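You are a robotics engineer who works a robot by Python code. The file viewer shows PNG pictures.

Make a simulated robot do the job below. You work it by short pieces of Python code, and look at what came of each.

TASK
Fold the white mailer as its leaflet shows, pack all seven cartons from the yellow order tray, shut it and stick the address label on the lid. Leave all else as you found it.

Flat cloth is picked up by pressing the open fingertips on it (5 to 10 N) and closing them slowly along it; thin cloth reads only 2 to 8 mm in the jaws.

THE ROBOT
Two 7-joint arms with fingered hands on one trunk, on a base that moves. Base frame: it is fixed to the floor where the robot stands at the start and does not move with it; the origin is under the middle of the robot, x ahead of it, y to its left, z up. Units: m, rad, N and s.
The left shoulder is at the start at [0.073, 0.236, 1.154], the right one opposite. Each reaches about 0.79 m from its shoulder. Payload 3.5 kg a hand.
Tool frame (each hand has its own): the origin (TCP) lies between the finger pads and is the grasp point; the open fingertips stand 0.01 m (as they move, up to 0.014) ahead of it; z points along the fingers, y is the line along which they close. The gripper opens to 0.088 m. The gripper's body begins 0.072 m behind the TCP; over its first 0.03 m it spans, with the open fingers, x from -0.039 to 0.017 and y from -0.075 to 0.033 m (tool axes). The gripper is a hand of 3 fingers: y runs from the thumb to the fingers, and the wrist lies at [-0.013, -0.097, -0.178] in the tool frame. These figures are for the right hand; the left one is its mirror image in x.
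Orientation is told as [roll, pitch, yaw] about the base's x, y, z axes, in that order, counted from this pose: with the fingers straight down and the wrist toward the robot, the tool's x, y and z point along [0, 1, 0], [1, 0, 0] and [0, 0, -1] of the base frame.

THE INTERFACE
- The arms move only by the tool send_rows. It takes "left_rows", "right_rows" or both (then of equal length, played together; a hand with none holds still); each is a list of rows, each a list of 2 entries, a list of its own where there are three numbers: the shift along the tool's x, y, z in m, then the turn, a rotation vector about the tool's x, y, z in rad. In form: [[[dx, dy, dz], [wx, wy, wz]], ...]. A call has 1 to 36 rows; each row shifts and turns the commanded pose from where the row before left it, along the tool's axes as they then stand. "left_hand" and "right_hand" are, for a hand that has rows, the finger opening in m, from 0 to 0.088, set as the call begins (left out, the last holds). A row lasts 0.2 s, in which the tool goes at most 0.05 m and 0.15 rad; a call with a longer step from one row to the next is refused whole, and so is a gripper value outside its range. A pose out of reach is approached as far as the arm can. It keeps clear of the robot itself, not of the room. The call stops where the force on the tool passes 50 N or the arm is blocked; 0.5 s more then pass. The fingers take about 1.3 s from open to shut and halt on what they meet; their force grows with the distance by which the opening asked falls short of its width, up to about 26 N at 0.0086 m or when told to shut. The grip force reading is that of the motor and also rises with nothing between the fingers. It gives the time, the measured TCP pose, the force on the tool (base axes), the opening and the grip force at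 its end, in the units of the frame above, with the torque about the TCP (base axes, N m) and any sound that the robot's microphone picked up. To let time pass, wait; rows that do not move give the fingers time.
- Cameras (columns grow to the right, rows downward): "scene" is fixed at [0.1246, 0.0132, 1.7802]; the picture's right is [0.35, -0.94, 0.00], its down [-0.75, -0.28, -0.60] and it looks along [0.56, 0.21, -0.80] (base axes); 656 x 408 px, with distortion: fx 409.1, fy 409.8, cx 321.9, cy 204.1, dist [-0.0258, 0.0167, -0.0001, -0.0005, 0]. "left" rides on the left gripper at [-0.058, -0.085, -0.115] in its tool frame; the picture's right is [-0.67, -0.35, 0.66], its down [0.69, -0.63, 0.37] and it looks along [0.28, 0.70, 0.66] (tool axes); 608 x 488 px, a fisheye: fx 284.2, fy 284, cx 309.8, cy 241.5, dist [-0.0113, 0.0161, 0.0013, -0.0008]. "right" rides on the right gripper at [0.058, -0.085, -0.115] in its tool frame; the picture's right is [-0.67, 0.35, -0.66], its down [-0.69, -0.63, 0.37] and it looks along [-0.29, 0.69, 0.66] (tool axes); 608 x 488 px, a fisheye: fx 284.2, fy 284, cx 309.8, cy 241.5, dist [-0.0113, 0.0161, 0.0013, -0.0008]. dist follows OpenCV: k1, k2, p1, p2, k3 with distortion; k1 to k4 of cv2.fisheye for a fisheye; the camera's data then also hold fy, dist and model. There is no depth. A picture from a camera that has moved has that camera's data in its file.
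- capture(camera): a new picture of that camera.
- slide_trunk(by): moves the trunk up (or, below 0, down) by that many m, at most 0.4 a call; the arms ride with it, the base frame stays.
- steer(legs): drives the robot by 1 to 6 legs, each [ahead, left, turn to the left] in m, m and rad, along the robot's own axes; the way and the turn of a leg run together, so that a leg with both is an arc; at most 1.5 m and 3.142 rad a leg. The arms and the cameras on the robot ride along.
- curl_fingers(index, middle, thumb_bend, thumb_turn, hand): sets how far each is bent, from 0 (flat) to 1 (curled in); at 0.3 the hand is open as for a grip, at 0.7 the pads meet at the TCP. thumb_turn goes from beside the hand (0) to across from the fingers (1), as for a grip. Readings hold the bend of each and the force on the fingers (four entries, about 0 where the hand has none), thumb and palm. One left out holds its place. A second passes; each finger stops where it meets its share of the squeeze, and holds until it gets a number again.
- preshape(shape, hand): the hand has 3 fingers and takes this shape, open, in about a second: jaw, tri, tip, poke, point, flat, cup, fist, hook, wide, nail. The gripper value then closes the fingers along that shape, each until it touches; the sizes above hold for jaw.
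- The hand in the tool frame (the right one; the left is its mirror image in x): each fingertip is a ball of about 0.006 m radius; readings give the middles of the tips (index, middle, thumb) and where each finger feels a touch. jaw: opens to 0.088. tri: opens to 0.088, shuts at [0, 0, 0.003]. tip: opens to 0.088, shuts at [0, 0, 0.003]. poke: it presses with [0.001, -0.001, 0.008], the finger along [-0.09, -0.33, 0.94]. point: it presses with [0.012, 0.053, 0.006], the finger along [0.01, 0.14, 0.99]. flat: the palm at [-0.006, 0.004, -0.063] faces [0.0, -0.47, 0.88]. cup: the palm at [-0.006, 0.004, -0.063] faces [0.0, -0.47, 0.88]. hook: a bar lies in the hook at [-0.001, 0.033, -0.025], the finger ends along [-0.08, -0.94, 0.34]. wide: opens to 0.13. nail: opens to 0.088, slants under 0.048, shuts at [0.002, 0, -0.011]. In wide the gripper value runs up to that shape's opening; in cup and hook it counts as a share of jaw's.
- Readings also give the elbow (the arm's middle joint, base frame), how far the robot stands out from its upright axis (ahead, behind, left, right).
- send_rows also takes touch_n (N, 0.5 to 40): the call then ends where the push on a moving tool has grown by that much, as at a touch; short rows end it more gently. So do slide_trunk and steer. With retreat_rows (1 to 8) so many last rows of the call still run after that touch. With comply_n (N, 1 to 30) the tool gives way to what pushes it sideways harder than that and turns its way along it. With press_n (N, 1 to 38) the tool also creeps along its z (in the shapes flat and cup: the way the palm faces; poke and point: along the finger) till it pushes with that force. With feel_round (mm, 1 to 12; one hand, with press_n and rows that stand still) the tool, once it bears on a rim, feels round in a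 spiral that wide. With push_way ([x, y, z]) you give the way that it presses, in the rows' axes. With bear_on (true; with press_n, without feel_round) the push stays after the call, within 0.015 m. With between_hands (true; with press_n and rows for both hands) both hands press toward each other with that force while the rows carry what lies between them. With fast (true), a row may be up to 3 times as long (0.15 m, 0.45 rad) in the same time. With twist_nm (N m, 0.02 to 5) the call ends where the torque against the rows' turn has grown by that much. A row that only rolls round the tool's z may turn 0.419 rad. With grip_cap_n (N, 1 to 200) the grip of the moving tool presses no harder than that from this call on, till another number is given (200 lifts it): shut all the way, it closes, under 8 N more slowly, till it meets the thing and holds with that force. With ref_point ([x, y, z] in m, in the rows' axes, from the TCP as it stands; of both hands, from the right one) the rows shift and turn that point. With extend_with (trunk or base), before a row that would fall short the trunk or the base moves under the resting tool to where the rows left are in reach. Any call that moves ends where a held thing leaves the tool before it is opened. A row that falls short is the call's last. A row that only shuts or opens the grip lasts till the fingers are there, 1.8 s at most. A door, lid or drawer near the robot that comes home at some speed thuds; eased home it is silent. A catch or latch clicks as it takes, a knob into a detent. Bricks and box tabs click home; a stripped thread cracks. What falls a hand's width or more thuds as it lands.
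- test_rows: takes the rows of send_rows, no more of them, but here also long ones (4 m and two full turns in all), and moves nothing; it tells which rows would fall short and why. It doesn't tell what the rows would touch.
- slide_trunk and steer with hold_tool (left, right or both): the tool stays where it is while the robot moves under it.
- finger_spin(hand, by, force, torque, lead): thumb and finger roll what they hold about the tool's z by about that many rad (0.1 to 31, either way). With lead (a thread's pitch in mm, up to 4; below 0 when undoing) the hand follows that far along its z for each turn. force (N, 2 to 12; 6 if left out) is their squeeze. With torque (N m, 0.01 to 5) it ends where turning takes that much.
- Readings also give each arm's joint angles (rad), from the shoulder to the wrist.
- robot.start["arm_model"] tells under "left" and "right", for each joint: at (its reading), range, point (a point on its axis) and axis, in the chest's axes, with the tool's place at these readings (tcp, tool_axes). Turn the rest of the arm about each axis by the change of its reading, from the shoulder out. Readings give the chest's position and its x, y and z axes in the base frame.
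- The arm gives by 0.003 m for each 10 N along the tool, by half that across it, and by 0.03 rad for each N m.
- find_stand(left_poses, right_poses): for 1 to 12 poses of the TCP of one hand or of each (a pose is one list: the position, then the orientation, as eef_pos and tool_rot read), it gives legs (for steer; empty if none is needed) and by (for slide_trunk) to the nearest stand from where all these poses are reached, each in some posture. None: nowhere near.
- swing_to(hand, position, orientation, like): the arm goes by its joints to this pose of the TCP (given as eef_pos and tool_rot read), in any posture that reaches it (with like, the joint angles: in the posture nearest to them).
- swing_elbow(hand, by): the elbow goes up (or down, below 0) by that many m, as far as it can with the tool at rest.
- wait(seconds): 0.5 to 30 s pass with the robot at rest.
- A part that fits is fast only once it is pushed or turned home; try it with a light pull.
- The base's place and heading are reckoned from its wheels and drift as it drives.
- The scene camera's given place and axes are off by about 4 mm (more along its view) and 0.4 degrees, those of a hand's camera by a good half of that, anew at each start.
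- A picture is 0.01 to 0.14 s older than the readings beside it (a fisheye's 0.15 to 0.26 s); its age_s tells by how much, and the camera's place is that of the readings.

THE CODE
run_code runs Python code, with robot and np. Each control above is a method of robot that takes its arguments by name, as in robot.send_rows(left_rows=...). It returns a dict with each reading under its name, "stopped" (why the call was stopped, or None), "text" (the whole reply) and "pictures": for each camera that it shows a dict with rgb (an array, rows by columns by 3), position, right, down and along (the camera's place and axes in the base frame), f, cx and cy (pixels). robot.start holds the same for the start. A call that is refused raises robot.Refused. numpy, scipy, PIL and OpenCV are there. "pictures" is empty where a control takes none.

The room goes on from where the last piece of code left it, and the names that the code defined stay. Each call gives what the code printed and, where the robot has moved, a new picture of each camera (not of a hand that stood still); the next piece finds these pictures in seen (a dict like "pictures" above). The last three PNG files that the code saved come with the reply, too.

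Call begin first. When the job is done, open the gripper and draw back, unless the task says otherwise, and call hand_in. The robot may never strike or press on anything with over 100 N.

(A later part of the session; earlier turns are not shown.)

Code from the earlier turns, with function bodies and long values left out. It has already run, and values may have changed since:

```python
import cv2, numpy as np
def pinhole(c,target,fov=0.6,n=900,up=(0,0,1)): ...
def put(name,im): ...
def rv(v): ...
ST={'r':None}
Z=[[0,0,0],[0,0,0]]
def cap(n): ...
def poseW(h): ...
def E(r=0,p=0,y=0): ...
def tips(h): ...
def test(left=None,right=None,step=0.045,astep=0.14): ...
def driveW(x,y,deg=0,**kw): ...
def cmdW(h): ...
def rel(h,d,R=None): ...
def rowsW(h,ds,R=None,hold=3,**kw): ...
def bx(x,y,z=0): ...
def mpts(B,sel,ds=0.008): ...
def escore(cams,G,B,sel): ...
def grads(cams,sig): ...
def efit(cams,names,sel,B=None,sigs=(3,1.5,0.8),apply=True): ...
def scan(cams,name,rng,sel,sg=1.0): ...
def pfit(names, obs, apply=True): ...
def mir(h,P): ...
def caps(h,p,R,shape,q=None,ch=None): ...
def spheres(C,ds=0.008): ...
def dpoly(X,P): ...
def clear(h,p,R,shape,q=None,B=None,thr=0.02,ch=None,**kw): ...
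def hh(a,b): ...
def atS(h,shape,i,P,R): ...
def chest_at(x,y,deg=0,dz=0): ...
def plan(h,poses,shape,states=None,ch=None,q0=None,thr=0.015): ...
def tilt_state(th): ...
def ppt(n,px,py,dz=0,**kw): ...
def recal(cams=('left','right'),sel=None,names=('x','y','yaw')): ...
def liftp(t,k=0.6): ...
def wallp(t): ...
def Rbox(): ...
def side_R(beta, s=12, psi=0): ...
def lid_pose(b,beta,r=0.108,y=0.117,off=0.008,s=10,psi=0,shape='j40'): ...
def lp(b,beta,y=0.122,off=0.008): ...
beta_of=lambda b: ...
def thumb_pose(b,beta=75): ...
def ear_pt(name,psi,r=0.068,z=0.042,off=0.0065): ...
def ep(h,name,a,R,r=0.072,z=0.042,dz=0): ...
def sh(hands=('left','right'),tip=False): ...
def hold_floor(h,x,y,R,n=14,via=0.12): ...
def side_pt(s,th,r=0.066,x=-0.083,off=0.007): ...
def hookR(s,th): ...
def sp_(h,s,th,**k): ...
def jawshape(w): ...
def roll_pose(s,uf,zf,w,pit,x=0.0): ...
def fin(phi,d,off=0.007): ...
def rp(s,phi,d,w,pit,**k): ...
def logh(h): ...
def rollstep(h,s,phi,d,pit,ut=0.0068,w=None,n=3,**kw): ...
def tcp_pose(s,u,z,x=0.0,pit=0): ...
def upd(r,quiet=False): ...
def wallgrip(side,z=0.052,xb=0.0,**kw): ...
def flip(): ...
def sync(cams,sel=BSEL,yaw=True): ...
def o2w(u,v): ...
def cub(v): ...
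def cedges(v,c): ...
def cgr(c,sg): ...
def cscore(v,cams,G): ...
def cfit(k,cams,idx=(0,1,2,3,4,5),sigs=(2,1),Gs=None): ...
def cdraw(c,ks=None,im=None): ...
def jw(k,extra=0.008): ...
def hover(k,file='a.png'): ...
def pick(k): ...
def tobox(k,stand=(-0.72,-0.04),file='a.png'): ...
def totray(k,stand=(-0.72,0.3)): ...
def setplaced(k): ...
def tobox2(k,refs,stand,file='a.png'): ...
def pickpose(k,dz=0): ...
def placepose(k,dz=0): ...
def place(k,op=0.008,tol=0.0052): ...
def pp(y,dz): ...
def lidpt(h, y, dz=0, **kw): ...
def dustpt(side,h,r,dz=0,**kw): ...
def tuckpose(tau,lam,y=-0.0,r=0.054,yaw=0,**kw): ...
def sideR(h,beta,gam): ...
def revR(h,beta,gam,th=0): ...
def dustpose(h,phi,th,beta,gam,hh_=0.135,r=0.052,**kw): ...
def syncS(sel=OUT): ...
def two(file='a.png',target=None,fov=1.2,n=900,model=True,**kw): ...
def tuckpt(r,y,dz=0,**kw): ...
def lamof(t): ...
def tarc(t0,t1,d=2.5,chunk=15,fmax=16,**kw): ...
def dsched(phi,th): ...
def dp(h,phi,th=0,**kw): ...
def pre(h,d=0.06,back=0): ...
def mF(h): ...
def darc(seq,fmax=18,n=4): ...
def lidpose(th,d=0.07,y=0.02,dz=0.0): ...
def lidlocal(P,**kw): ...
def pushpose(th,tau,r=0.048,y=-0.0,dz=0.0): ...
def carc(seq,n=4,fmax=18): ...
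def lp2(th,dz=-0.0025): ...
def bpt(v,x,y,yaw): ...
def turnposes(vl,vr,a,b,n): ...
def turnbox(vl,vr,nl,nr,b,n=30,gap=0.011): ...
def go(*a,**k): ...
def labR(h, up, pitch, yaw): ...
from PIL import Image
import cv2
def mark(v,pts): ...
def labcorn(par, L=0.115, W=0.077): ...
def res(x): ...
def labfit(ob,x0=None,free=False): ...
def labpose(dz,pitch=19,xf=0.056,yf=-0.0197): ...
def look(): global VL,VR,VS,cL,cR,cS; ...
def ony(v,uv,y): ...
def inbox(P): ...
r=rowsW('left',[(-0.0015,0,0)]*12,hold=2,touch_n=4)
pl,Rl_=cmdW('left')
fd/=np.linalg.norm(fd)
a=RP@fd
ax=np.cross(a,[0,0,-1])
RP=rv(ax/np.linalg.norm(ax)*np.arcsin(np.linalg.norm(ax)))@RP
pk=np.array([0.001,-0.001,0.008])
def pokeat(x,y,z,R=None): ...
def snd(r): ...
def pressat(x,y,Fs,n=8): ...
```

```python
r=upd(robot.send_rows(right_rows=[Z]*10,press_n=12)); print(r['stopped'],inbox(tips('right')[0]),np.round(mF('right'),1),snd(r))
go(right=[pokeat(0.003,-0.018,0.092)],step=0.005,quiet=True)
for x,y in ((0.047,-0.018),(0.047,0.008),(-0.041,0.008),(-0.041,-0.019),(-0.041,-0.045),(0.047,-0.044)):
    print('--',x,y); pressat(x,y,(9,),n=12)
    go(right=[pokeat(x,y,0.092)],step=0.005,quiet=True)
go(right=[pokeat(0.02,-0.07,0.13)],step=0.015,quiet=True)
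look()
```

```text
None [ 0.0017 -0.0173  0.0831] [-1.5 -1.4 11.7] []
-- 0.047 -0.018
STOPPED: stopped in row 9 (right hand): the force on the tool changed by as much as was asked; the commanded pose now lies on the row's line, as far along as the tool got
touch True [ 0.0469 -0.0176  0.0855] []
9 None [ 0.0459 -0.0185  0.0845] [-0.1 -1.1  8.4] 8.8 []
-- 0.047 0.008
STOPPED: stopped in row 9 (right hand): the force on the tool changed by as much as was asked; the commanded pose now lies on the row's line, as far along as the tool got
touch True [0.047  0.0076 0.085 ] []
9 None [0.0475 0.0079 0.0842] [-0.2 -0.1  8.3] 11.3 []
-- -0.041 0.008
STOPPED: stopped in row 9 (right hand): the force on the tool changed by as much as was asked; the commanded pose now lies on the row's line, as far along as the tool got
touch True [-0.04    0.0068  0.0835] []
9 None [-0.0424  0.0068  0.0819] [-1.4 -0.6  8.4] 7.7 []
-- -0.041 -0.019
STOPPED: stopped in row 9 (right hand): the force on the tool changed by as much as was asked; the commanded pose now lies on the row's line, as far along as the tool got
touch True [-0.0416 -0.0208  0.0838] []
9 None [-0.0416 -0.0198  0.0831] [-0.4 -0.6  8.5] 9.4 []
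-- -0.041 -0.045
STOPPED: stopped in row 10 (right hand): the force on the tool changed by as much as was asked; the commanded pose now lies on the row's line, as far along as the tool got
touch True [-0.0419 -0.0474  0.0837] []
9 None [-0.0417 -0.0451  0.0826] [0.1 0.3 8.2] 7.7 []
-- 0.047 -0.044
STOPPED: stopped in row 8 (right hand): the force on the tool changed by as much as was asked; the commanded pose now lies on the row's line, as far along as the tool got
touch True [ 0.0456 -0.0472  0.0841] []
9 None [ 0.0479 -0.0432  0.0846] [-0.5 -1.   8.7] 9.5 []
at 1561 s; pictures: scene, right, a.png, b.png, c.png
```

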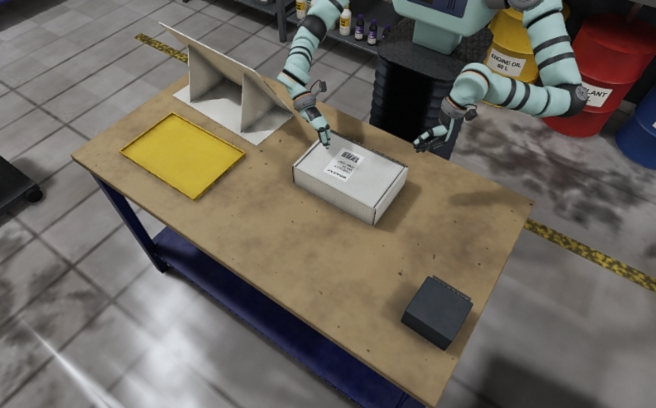

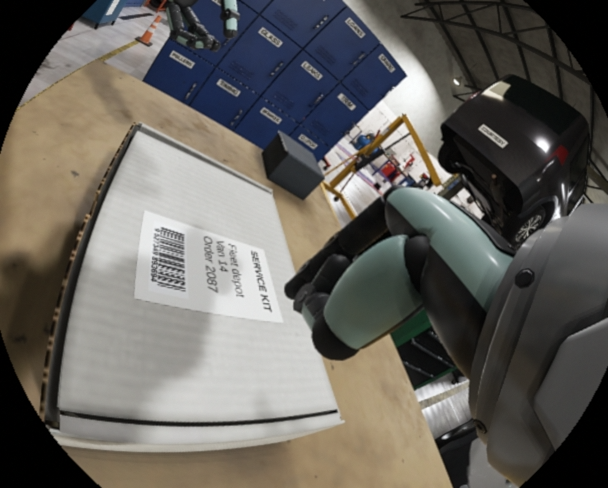

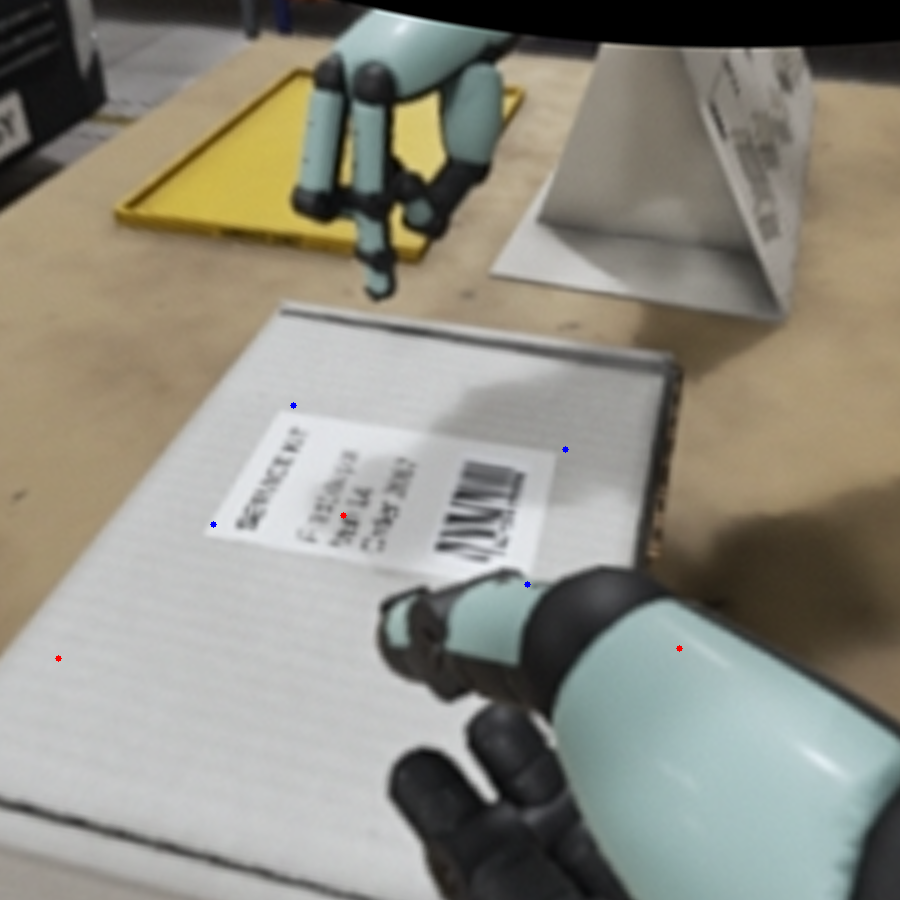

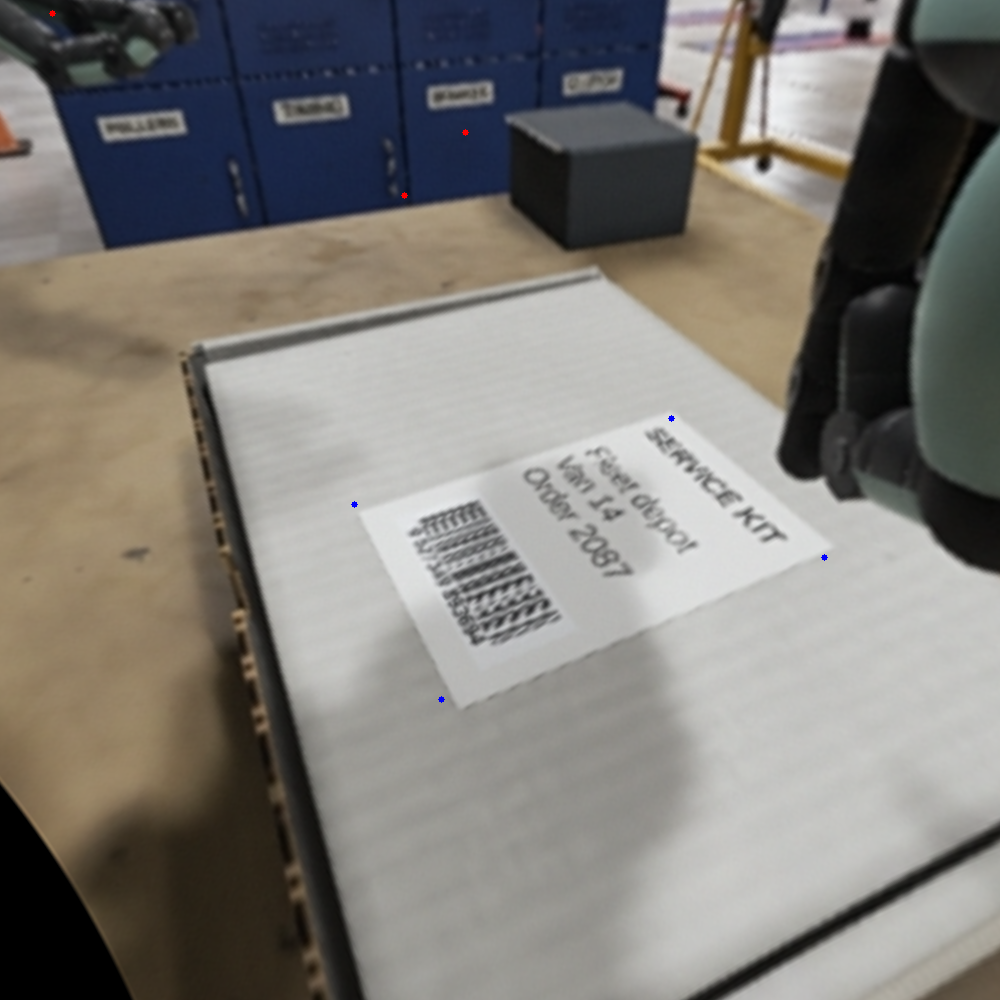

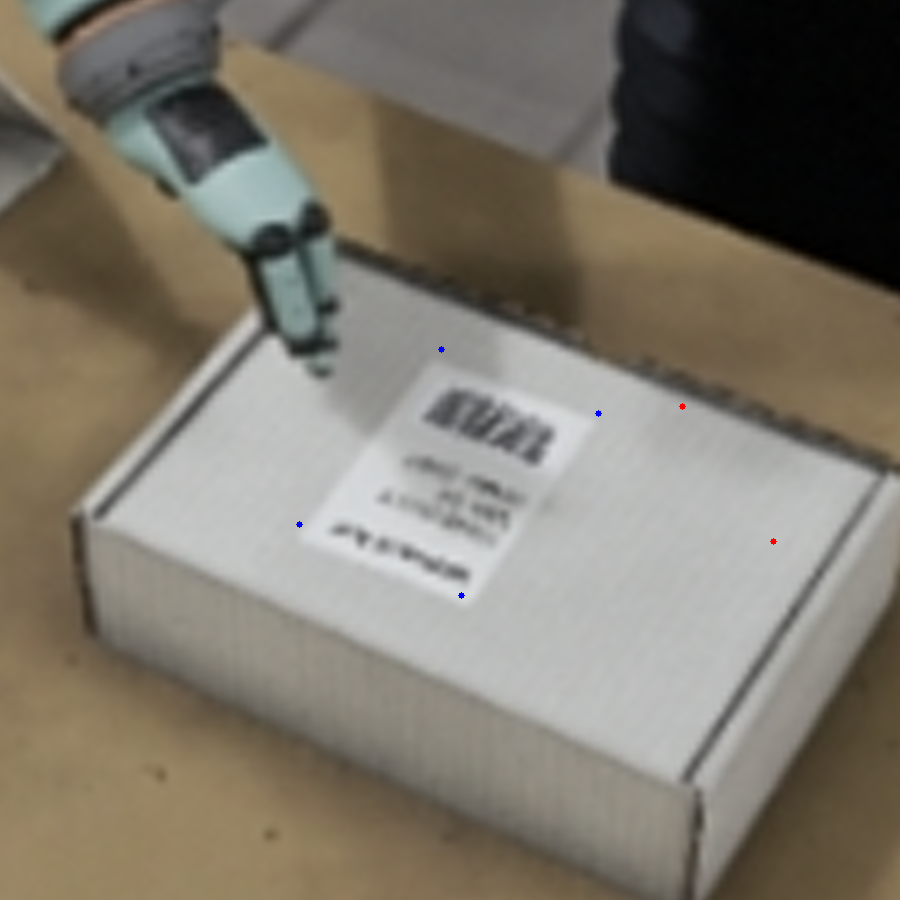

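```python
def topv(): 
    return pinhole(cap('scene'),bx(0,-0.02,0.08),0.16,600)['rgb'], pinhole(cap('left'),bx(0,-0.02,0.08),0.6,600)['rgb']
b_s,b_l=topv()
go(right=[pokeat(0.003,-0.010,0.11)],step=0.015,quiet=True)
pressat(0.003,-0.010,(2.5,),n=6)
Rr=poseW('right')[1]
for k in range(4):
    r=upd(robot.send_rows(right_rows=[[(Rr.T@Rbox()@np.array([0,-0.001,0])).tolist(),[0,0,0]]]*3+[Z]*2,press_n=2.5)); print(inbox(tips('right')[0]),np.round(mF('right'),1))
go(right=[rel('right',(0,0,0.015))],step=0.005,quiet=True)
go(right=[pokeat(0.02,-0.07,0.13)],step=0.015,quiet=True)
a_s,a_l=topv()
put('a.png',np.vstack([np.hstack([b_s,a_s]),np.hstack([b_l,a_l])]))
g=lambda im: cv2.cvtColor(im,cv2.COLOR_RGB2GRAY).astype(np.float32)
for nm,b,a in (('scene',b_s,a_s),('left',b_l,a_l)):
    print(nm,cv2.phaseCorrelate(g(b)[200:400,200:400].copy(),g(a)[200:400,200:400].copy()))
```

```text
STOPPED: stopped in row 8 (right hand): the force on the tool changed by as much as was asked; the commanded pose now lies on the row's line, as far along as the tool got
touch True [ 0.0049 -0.0089  0.0839] []
2.5 None [ 0.0017 -0.01    0.0828] [-0.1  0.2  2.2] 1.9 []
[ 0.0025 -0.014   0.0846] [-0.5  1.   2.2]
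[ 0.0015 -0.0141  0.0835] [-0.3  0.8  3.5]
[ 0.0022 -0.02    0.0854] [-0.1  0.3  2.8]
[ 0.0025 -0.0218  0.0833] [-0.6  0.5  2.5]
scene ((0.03328369366245454, -0.005215749254446678), 0.9899148681640625)
left ((0.10081324281819093, 0.0978145423933654), 0.7709572429656982)
at 1575 s; pictures: scene, a.png
```

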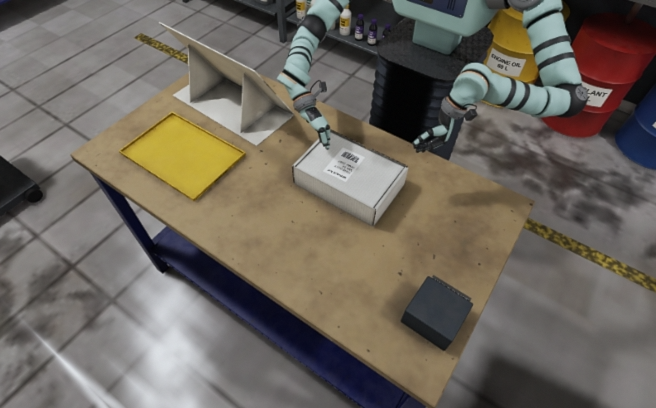

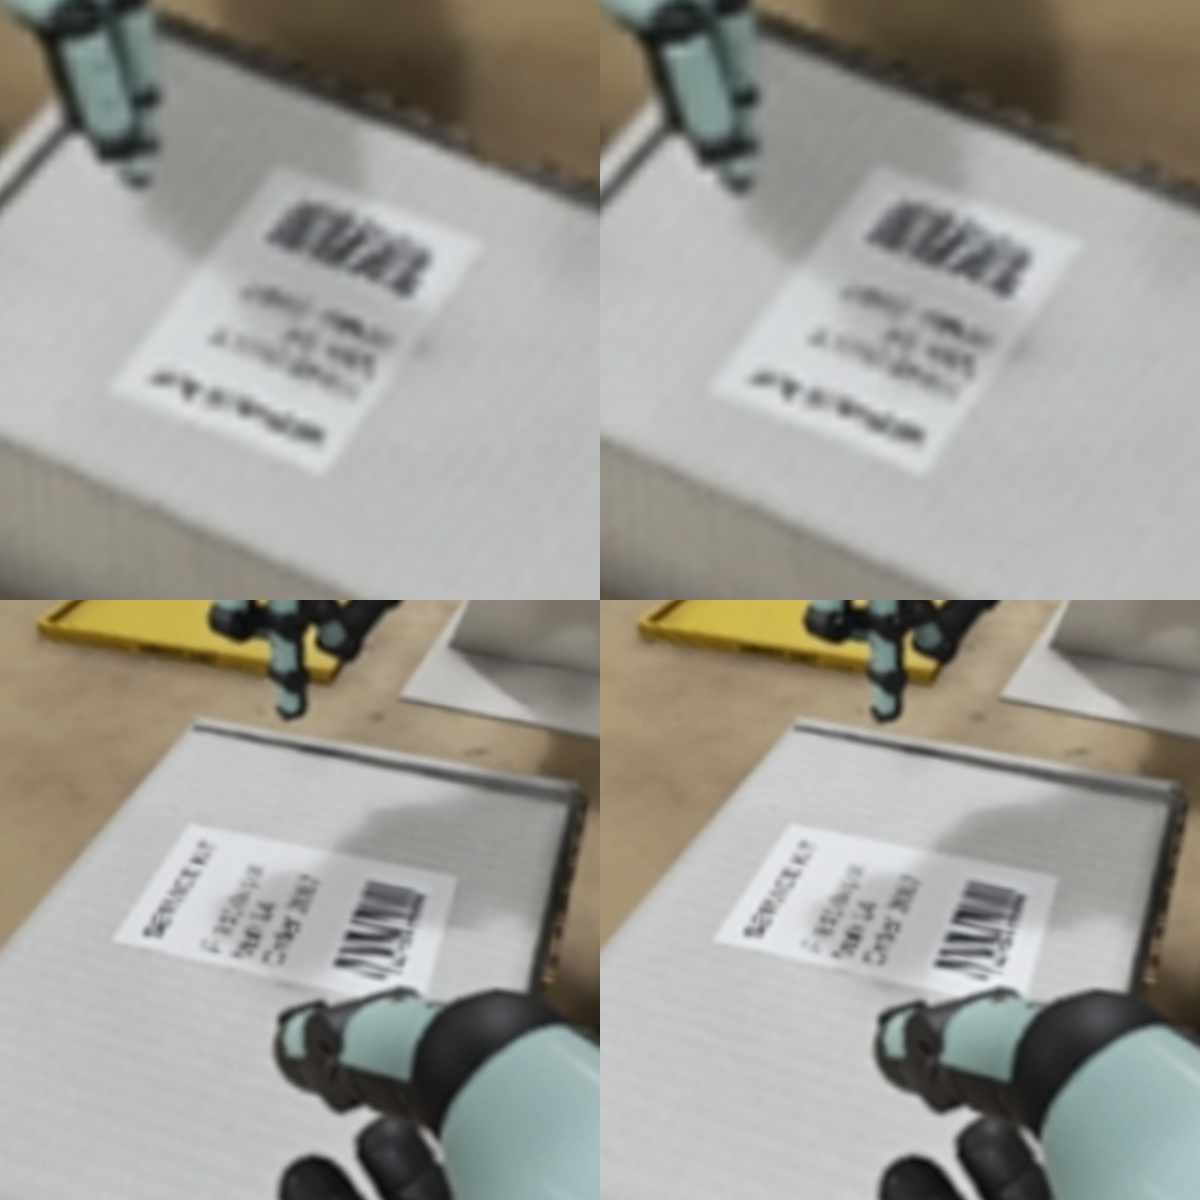

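```python
go(right=[pokeat(-0.03,-0.06,0.20)],step=0.02,quiet=True)
test(right=[((-0.17,-0.13,0.22),E(0,0,20))],left=[((-0.12,0.20,0.25),labR('left','thumb',35,-35))])
go(right=[((-0.17,-0.13,0.22),E(0,0,20))],left=[((-0.12,0.20,0.25),labR('left','thumb',35,-35))],quiet=True)
upd(robot.preshape(shape='jaw',hand='right')); upd(robot.preshape(shape='jaw',hand='left'))
upd(robot.send_rows(left_rows=[Z]*6,right_rows=[Z]*6,left_hand=0.088,right_hand=0.088,grip_cap_n=200))
sh(['left','right'])
cR=cap('right'); cL=cap('left'); cS=cap('scene')
put('a.png',pinhole(cR,bx(-0.02,0,0.05),1.0,1000)['rgb'])
put('b.png',pinhole(cL,bx(0,0,0.05),0.8,1000)['rgb'])
import os
print([f for f in sorted(os.listdir('.')) if f.endswith('.png')])
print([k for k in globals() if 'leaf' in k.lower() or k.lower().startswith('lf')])
```

```text
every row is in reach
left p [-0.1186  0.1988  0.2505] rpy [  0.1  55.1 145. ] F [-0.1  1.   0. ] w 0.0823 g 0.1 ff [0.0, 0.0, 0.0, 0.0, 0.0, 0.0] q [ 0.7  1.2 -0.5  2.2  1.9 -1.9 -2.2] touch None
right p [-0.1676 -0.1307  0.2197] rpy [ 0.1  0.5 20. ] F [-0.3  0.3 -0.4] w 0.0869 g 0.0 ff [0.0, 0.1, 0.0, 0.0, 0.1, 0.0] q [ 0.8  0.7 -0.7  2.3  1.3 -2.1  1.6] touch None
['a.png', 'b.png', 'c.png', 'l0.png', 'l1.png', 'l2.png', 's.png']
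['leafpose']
at 1583 s; pictures: scene, right, left, a.png, b.png
```

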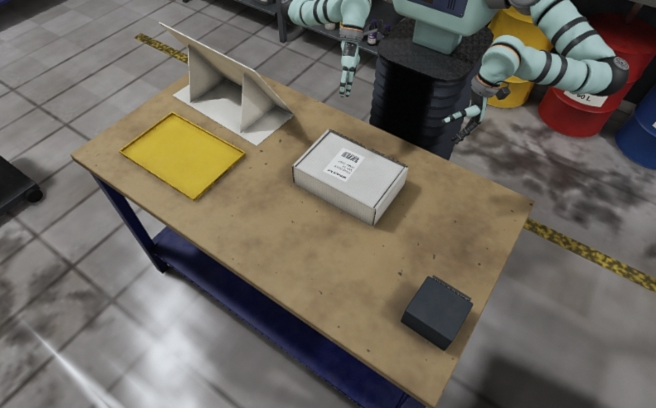

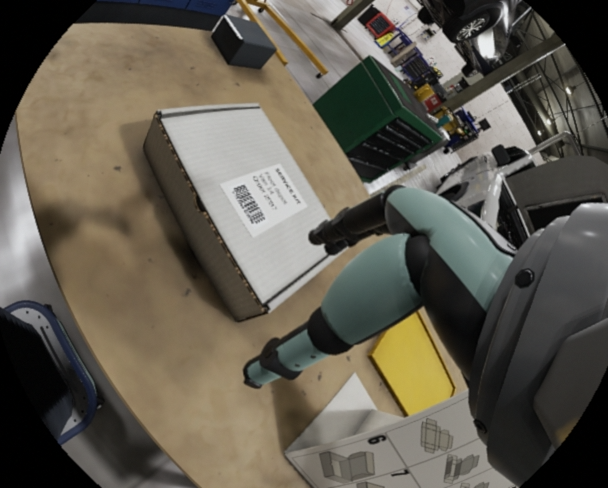

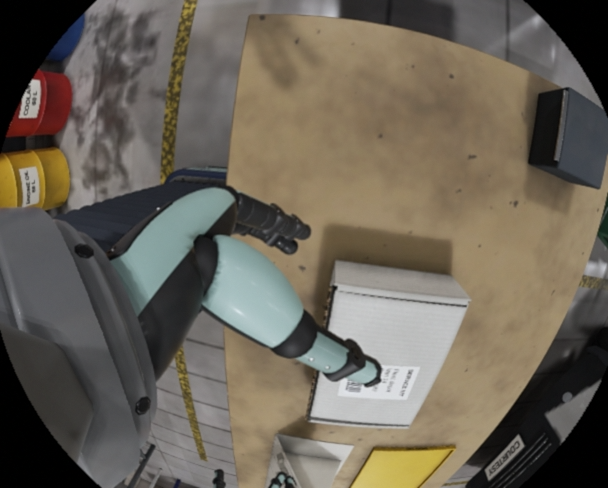

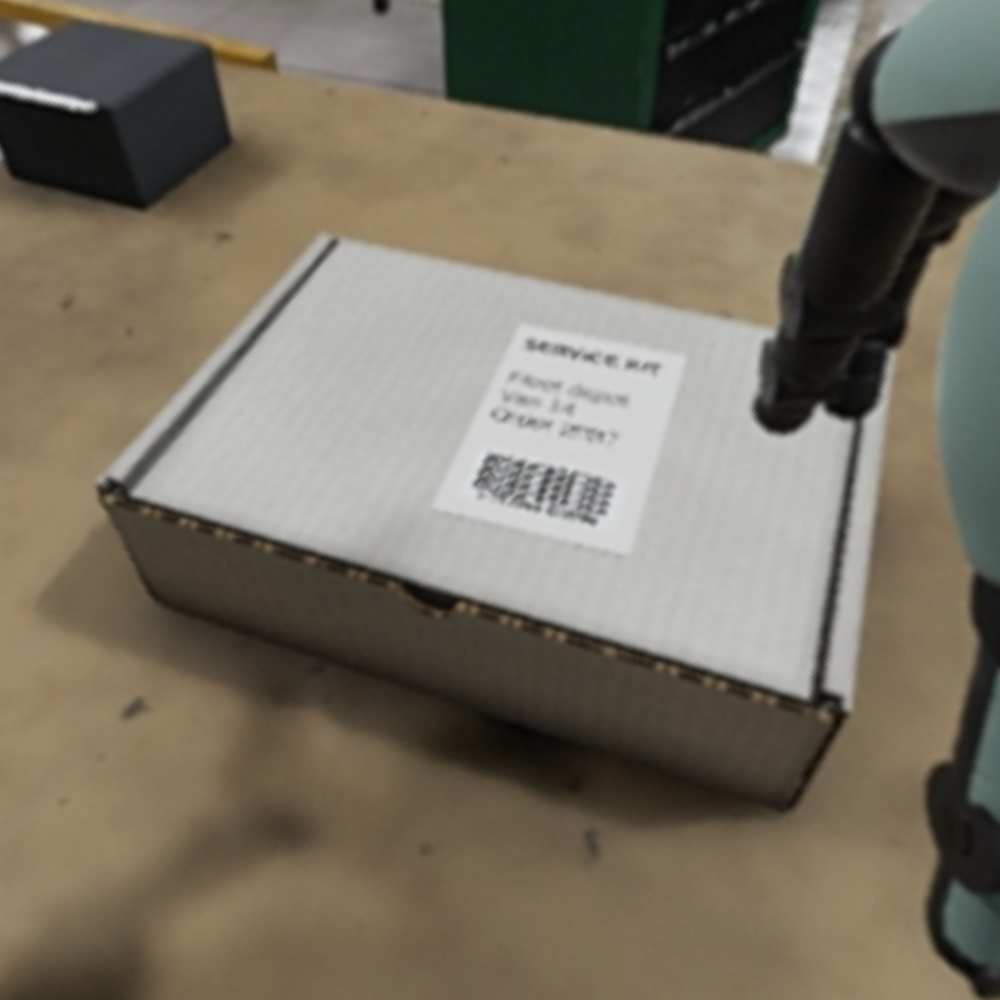

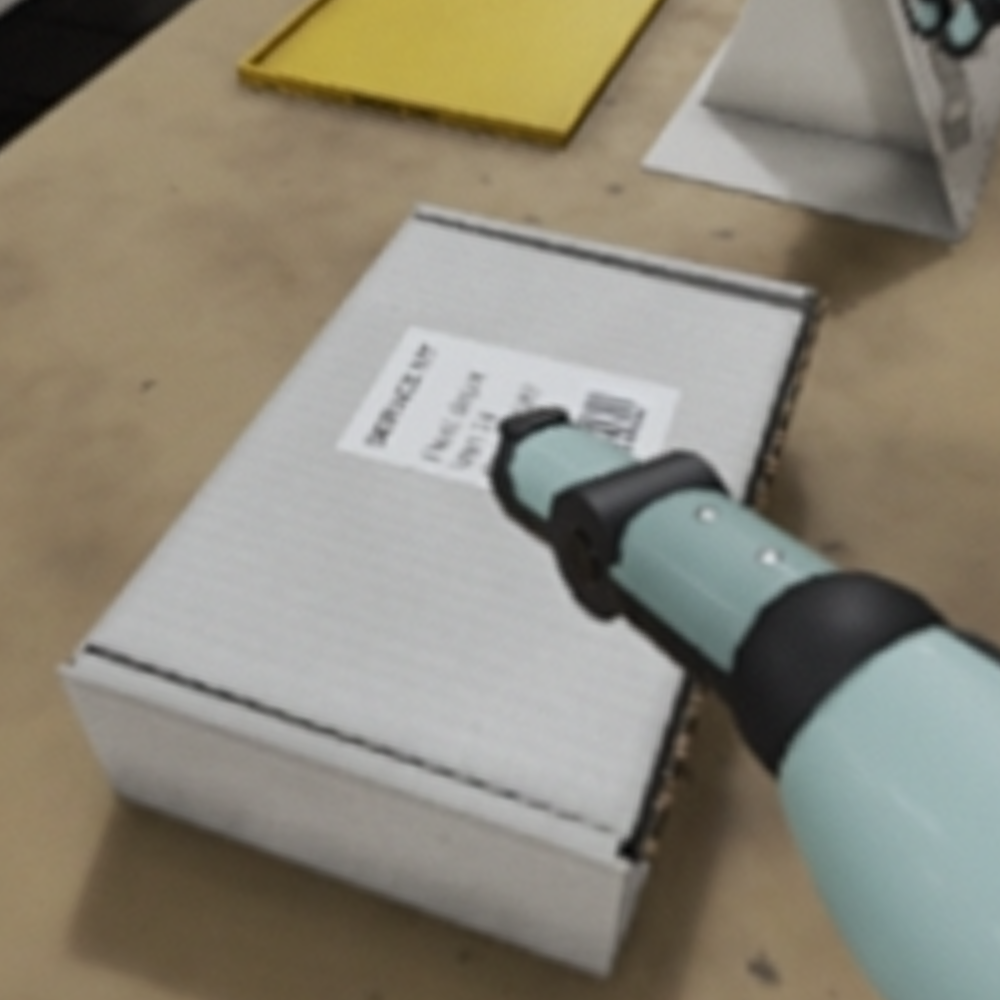

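```python
r=driveW(-0.71,-0.04,0); print(r['stopped'] if isinstance(r,dict) else r)
r=upd(robot.wait(seconds=10)); print(snd(r)); sh(['left','right'])
a=np.array(robot.start['pictures']['scene']['rgb']); b=np.array(cap('scene')['rgb'])
up=lambda im: np.array(Image.fromarray(im).resize((1180,734),Image.LANCZOS))
put('a.png',np.vstack([up(a),up(b)]))
put('b.png',up(((a.astype(float)+b)/2).astype(np.uint8)))
```

```text
base [-0.72  -0.043  0.218]
None
[]
left p [-0.2756  0.1997  0.2489] rpy [ -0.   55.1 145. ] F [ 0.2 -0.  -0.9] w 0.0823 g 0.0 ff [0.0, 0.0, 0.0, 0.0, 0.1, 0.0] q [ 0.7  1.2 -0.5  2.2  1.9 -1.9 -2.2] touch None
right p [-0.3255 -0.1299  0.2188] rpy [ 0.   0.1 19.9] F [0.2 0.8 1.1] w 0.0869 g 0.1 ff [0.1, 0.0, 0.1, 0.0, 0.1, 0.1] q [ 0.8  0.7 -0.7  2.3  1.3 -2.1  1.6] touch None
at 1594 s; pictures: scene, right, left, a.png, b.png
```

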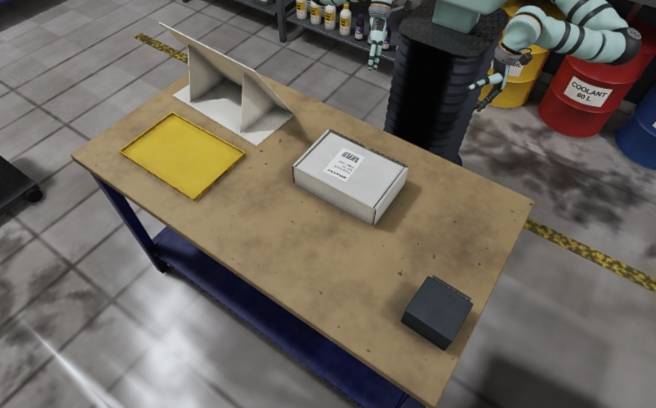

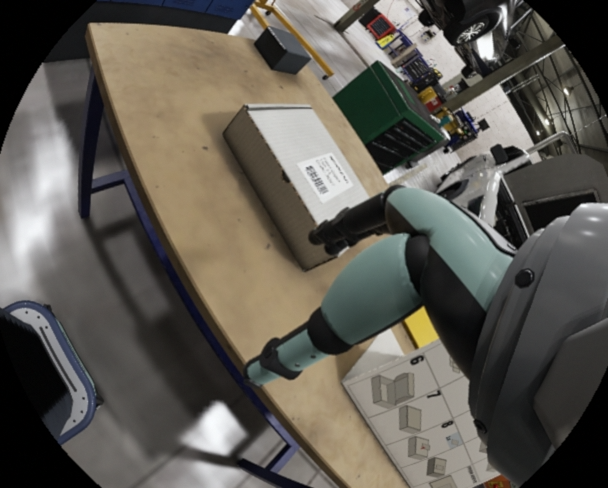

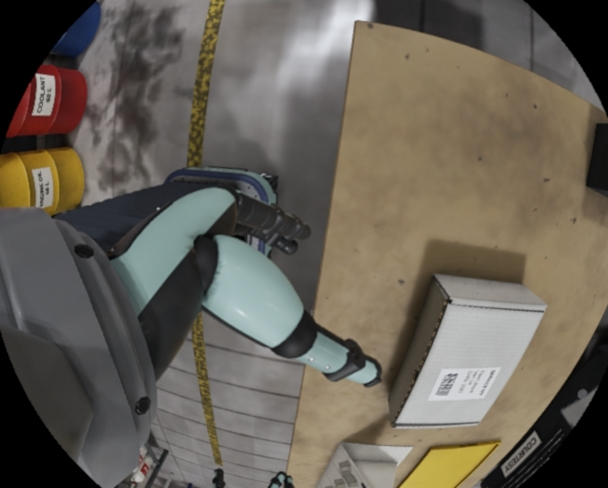

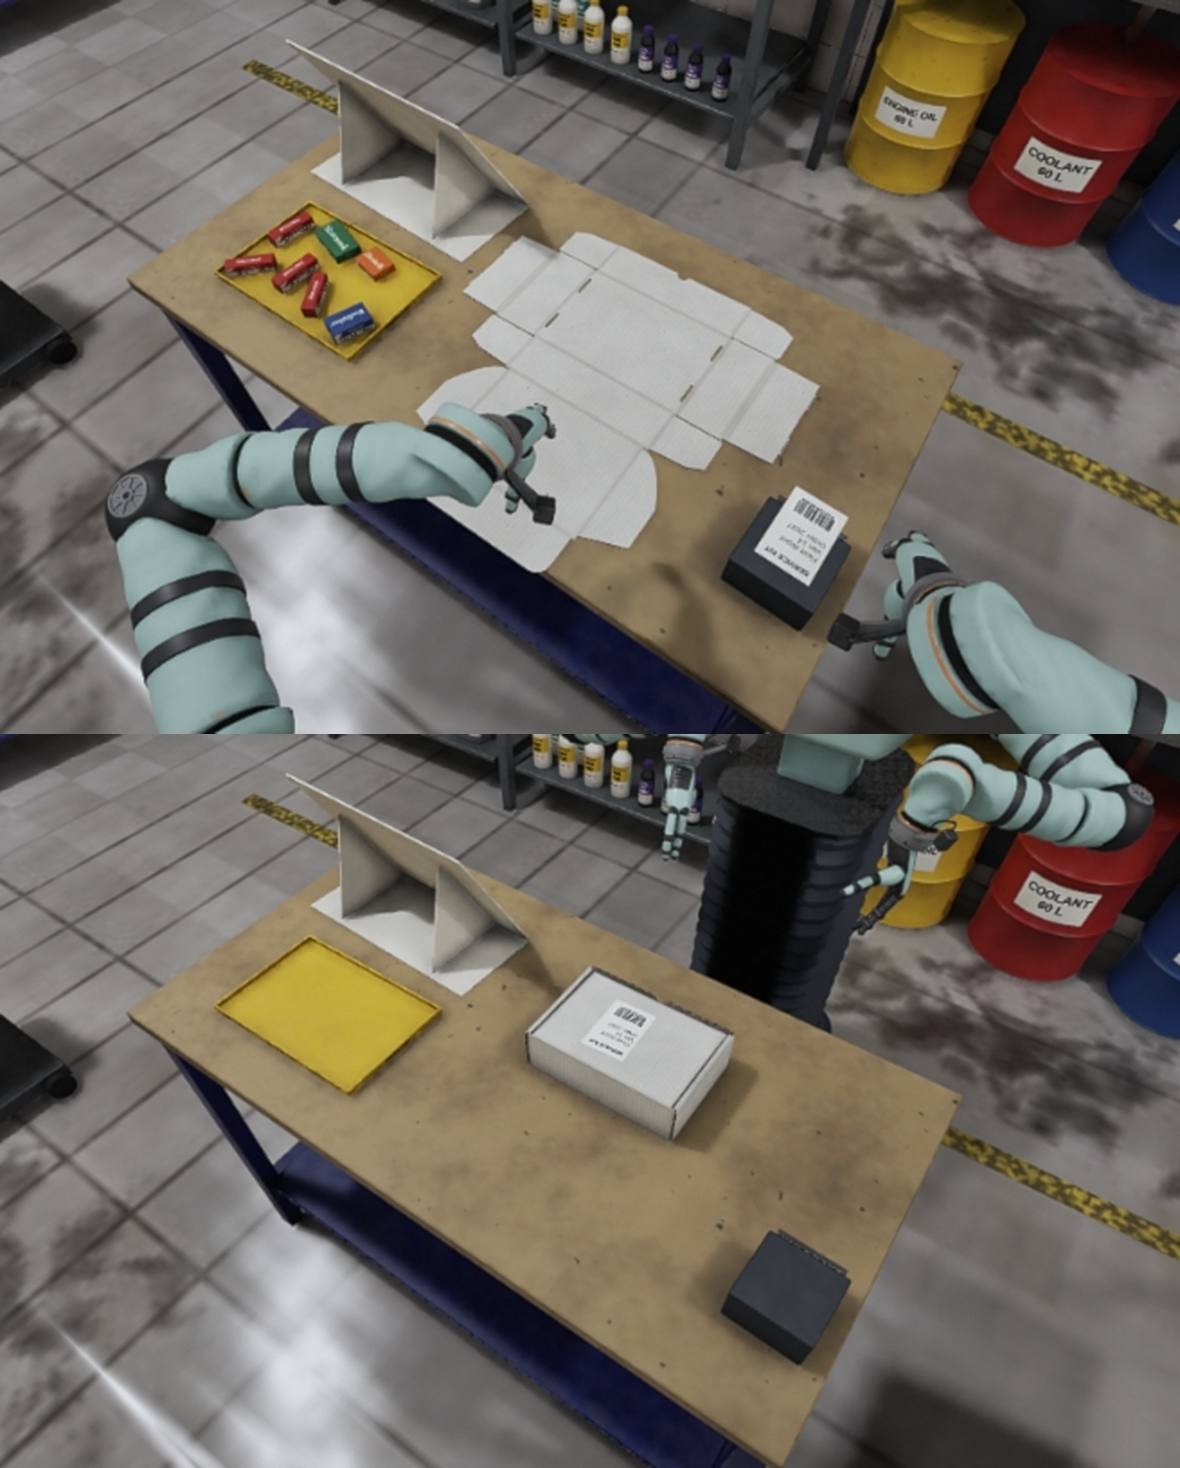

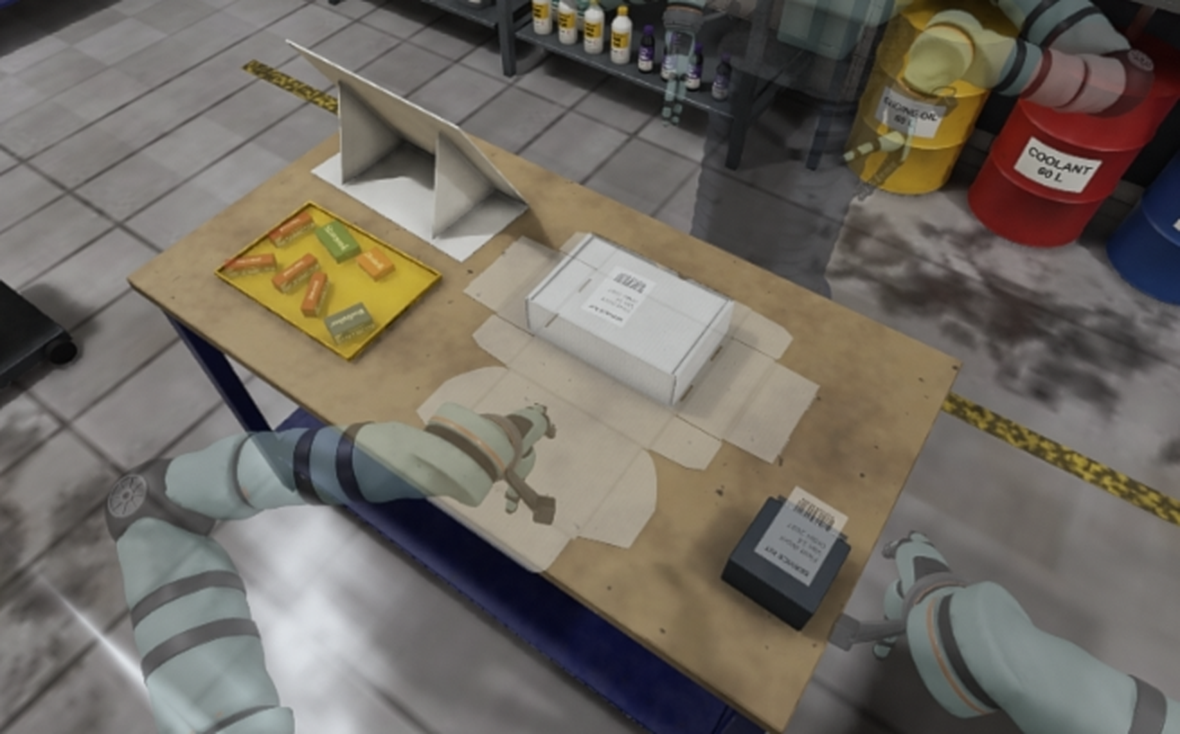

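Request:
hand_in()

```text
Handed in.
```

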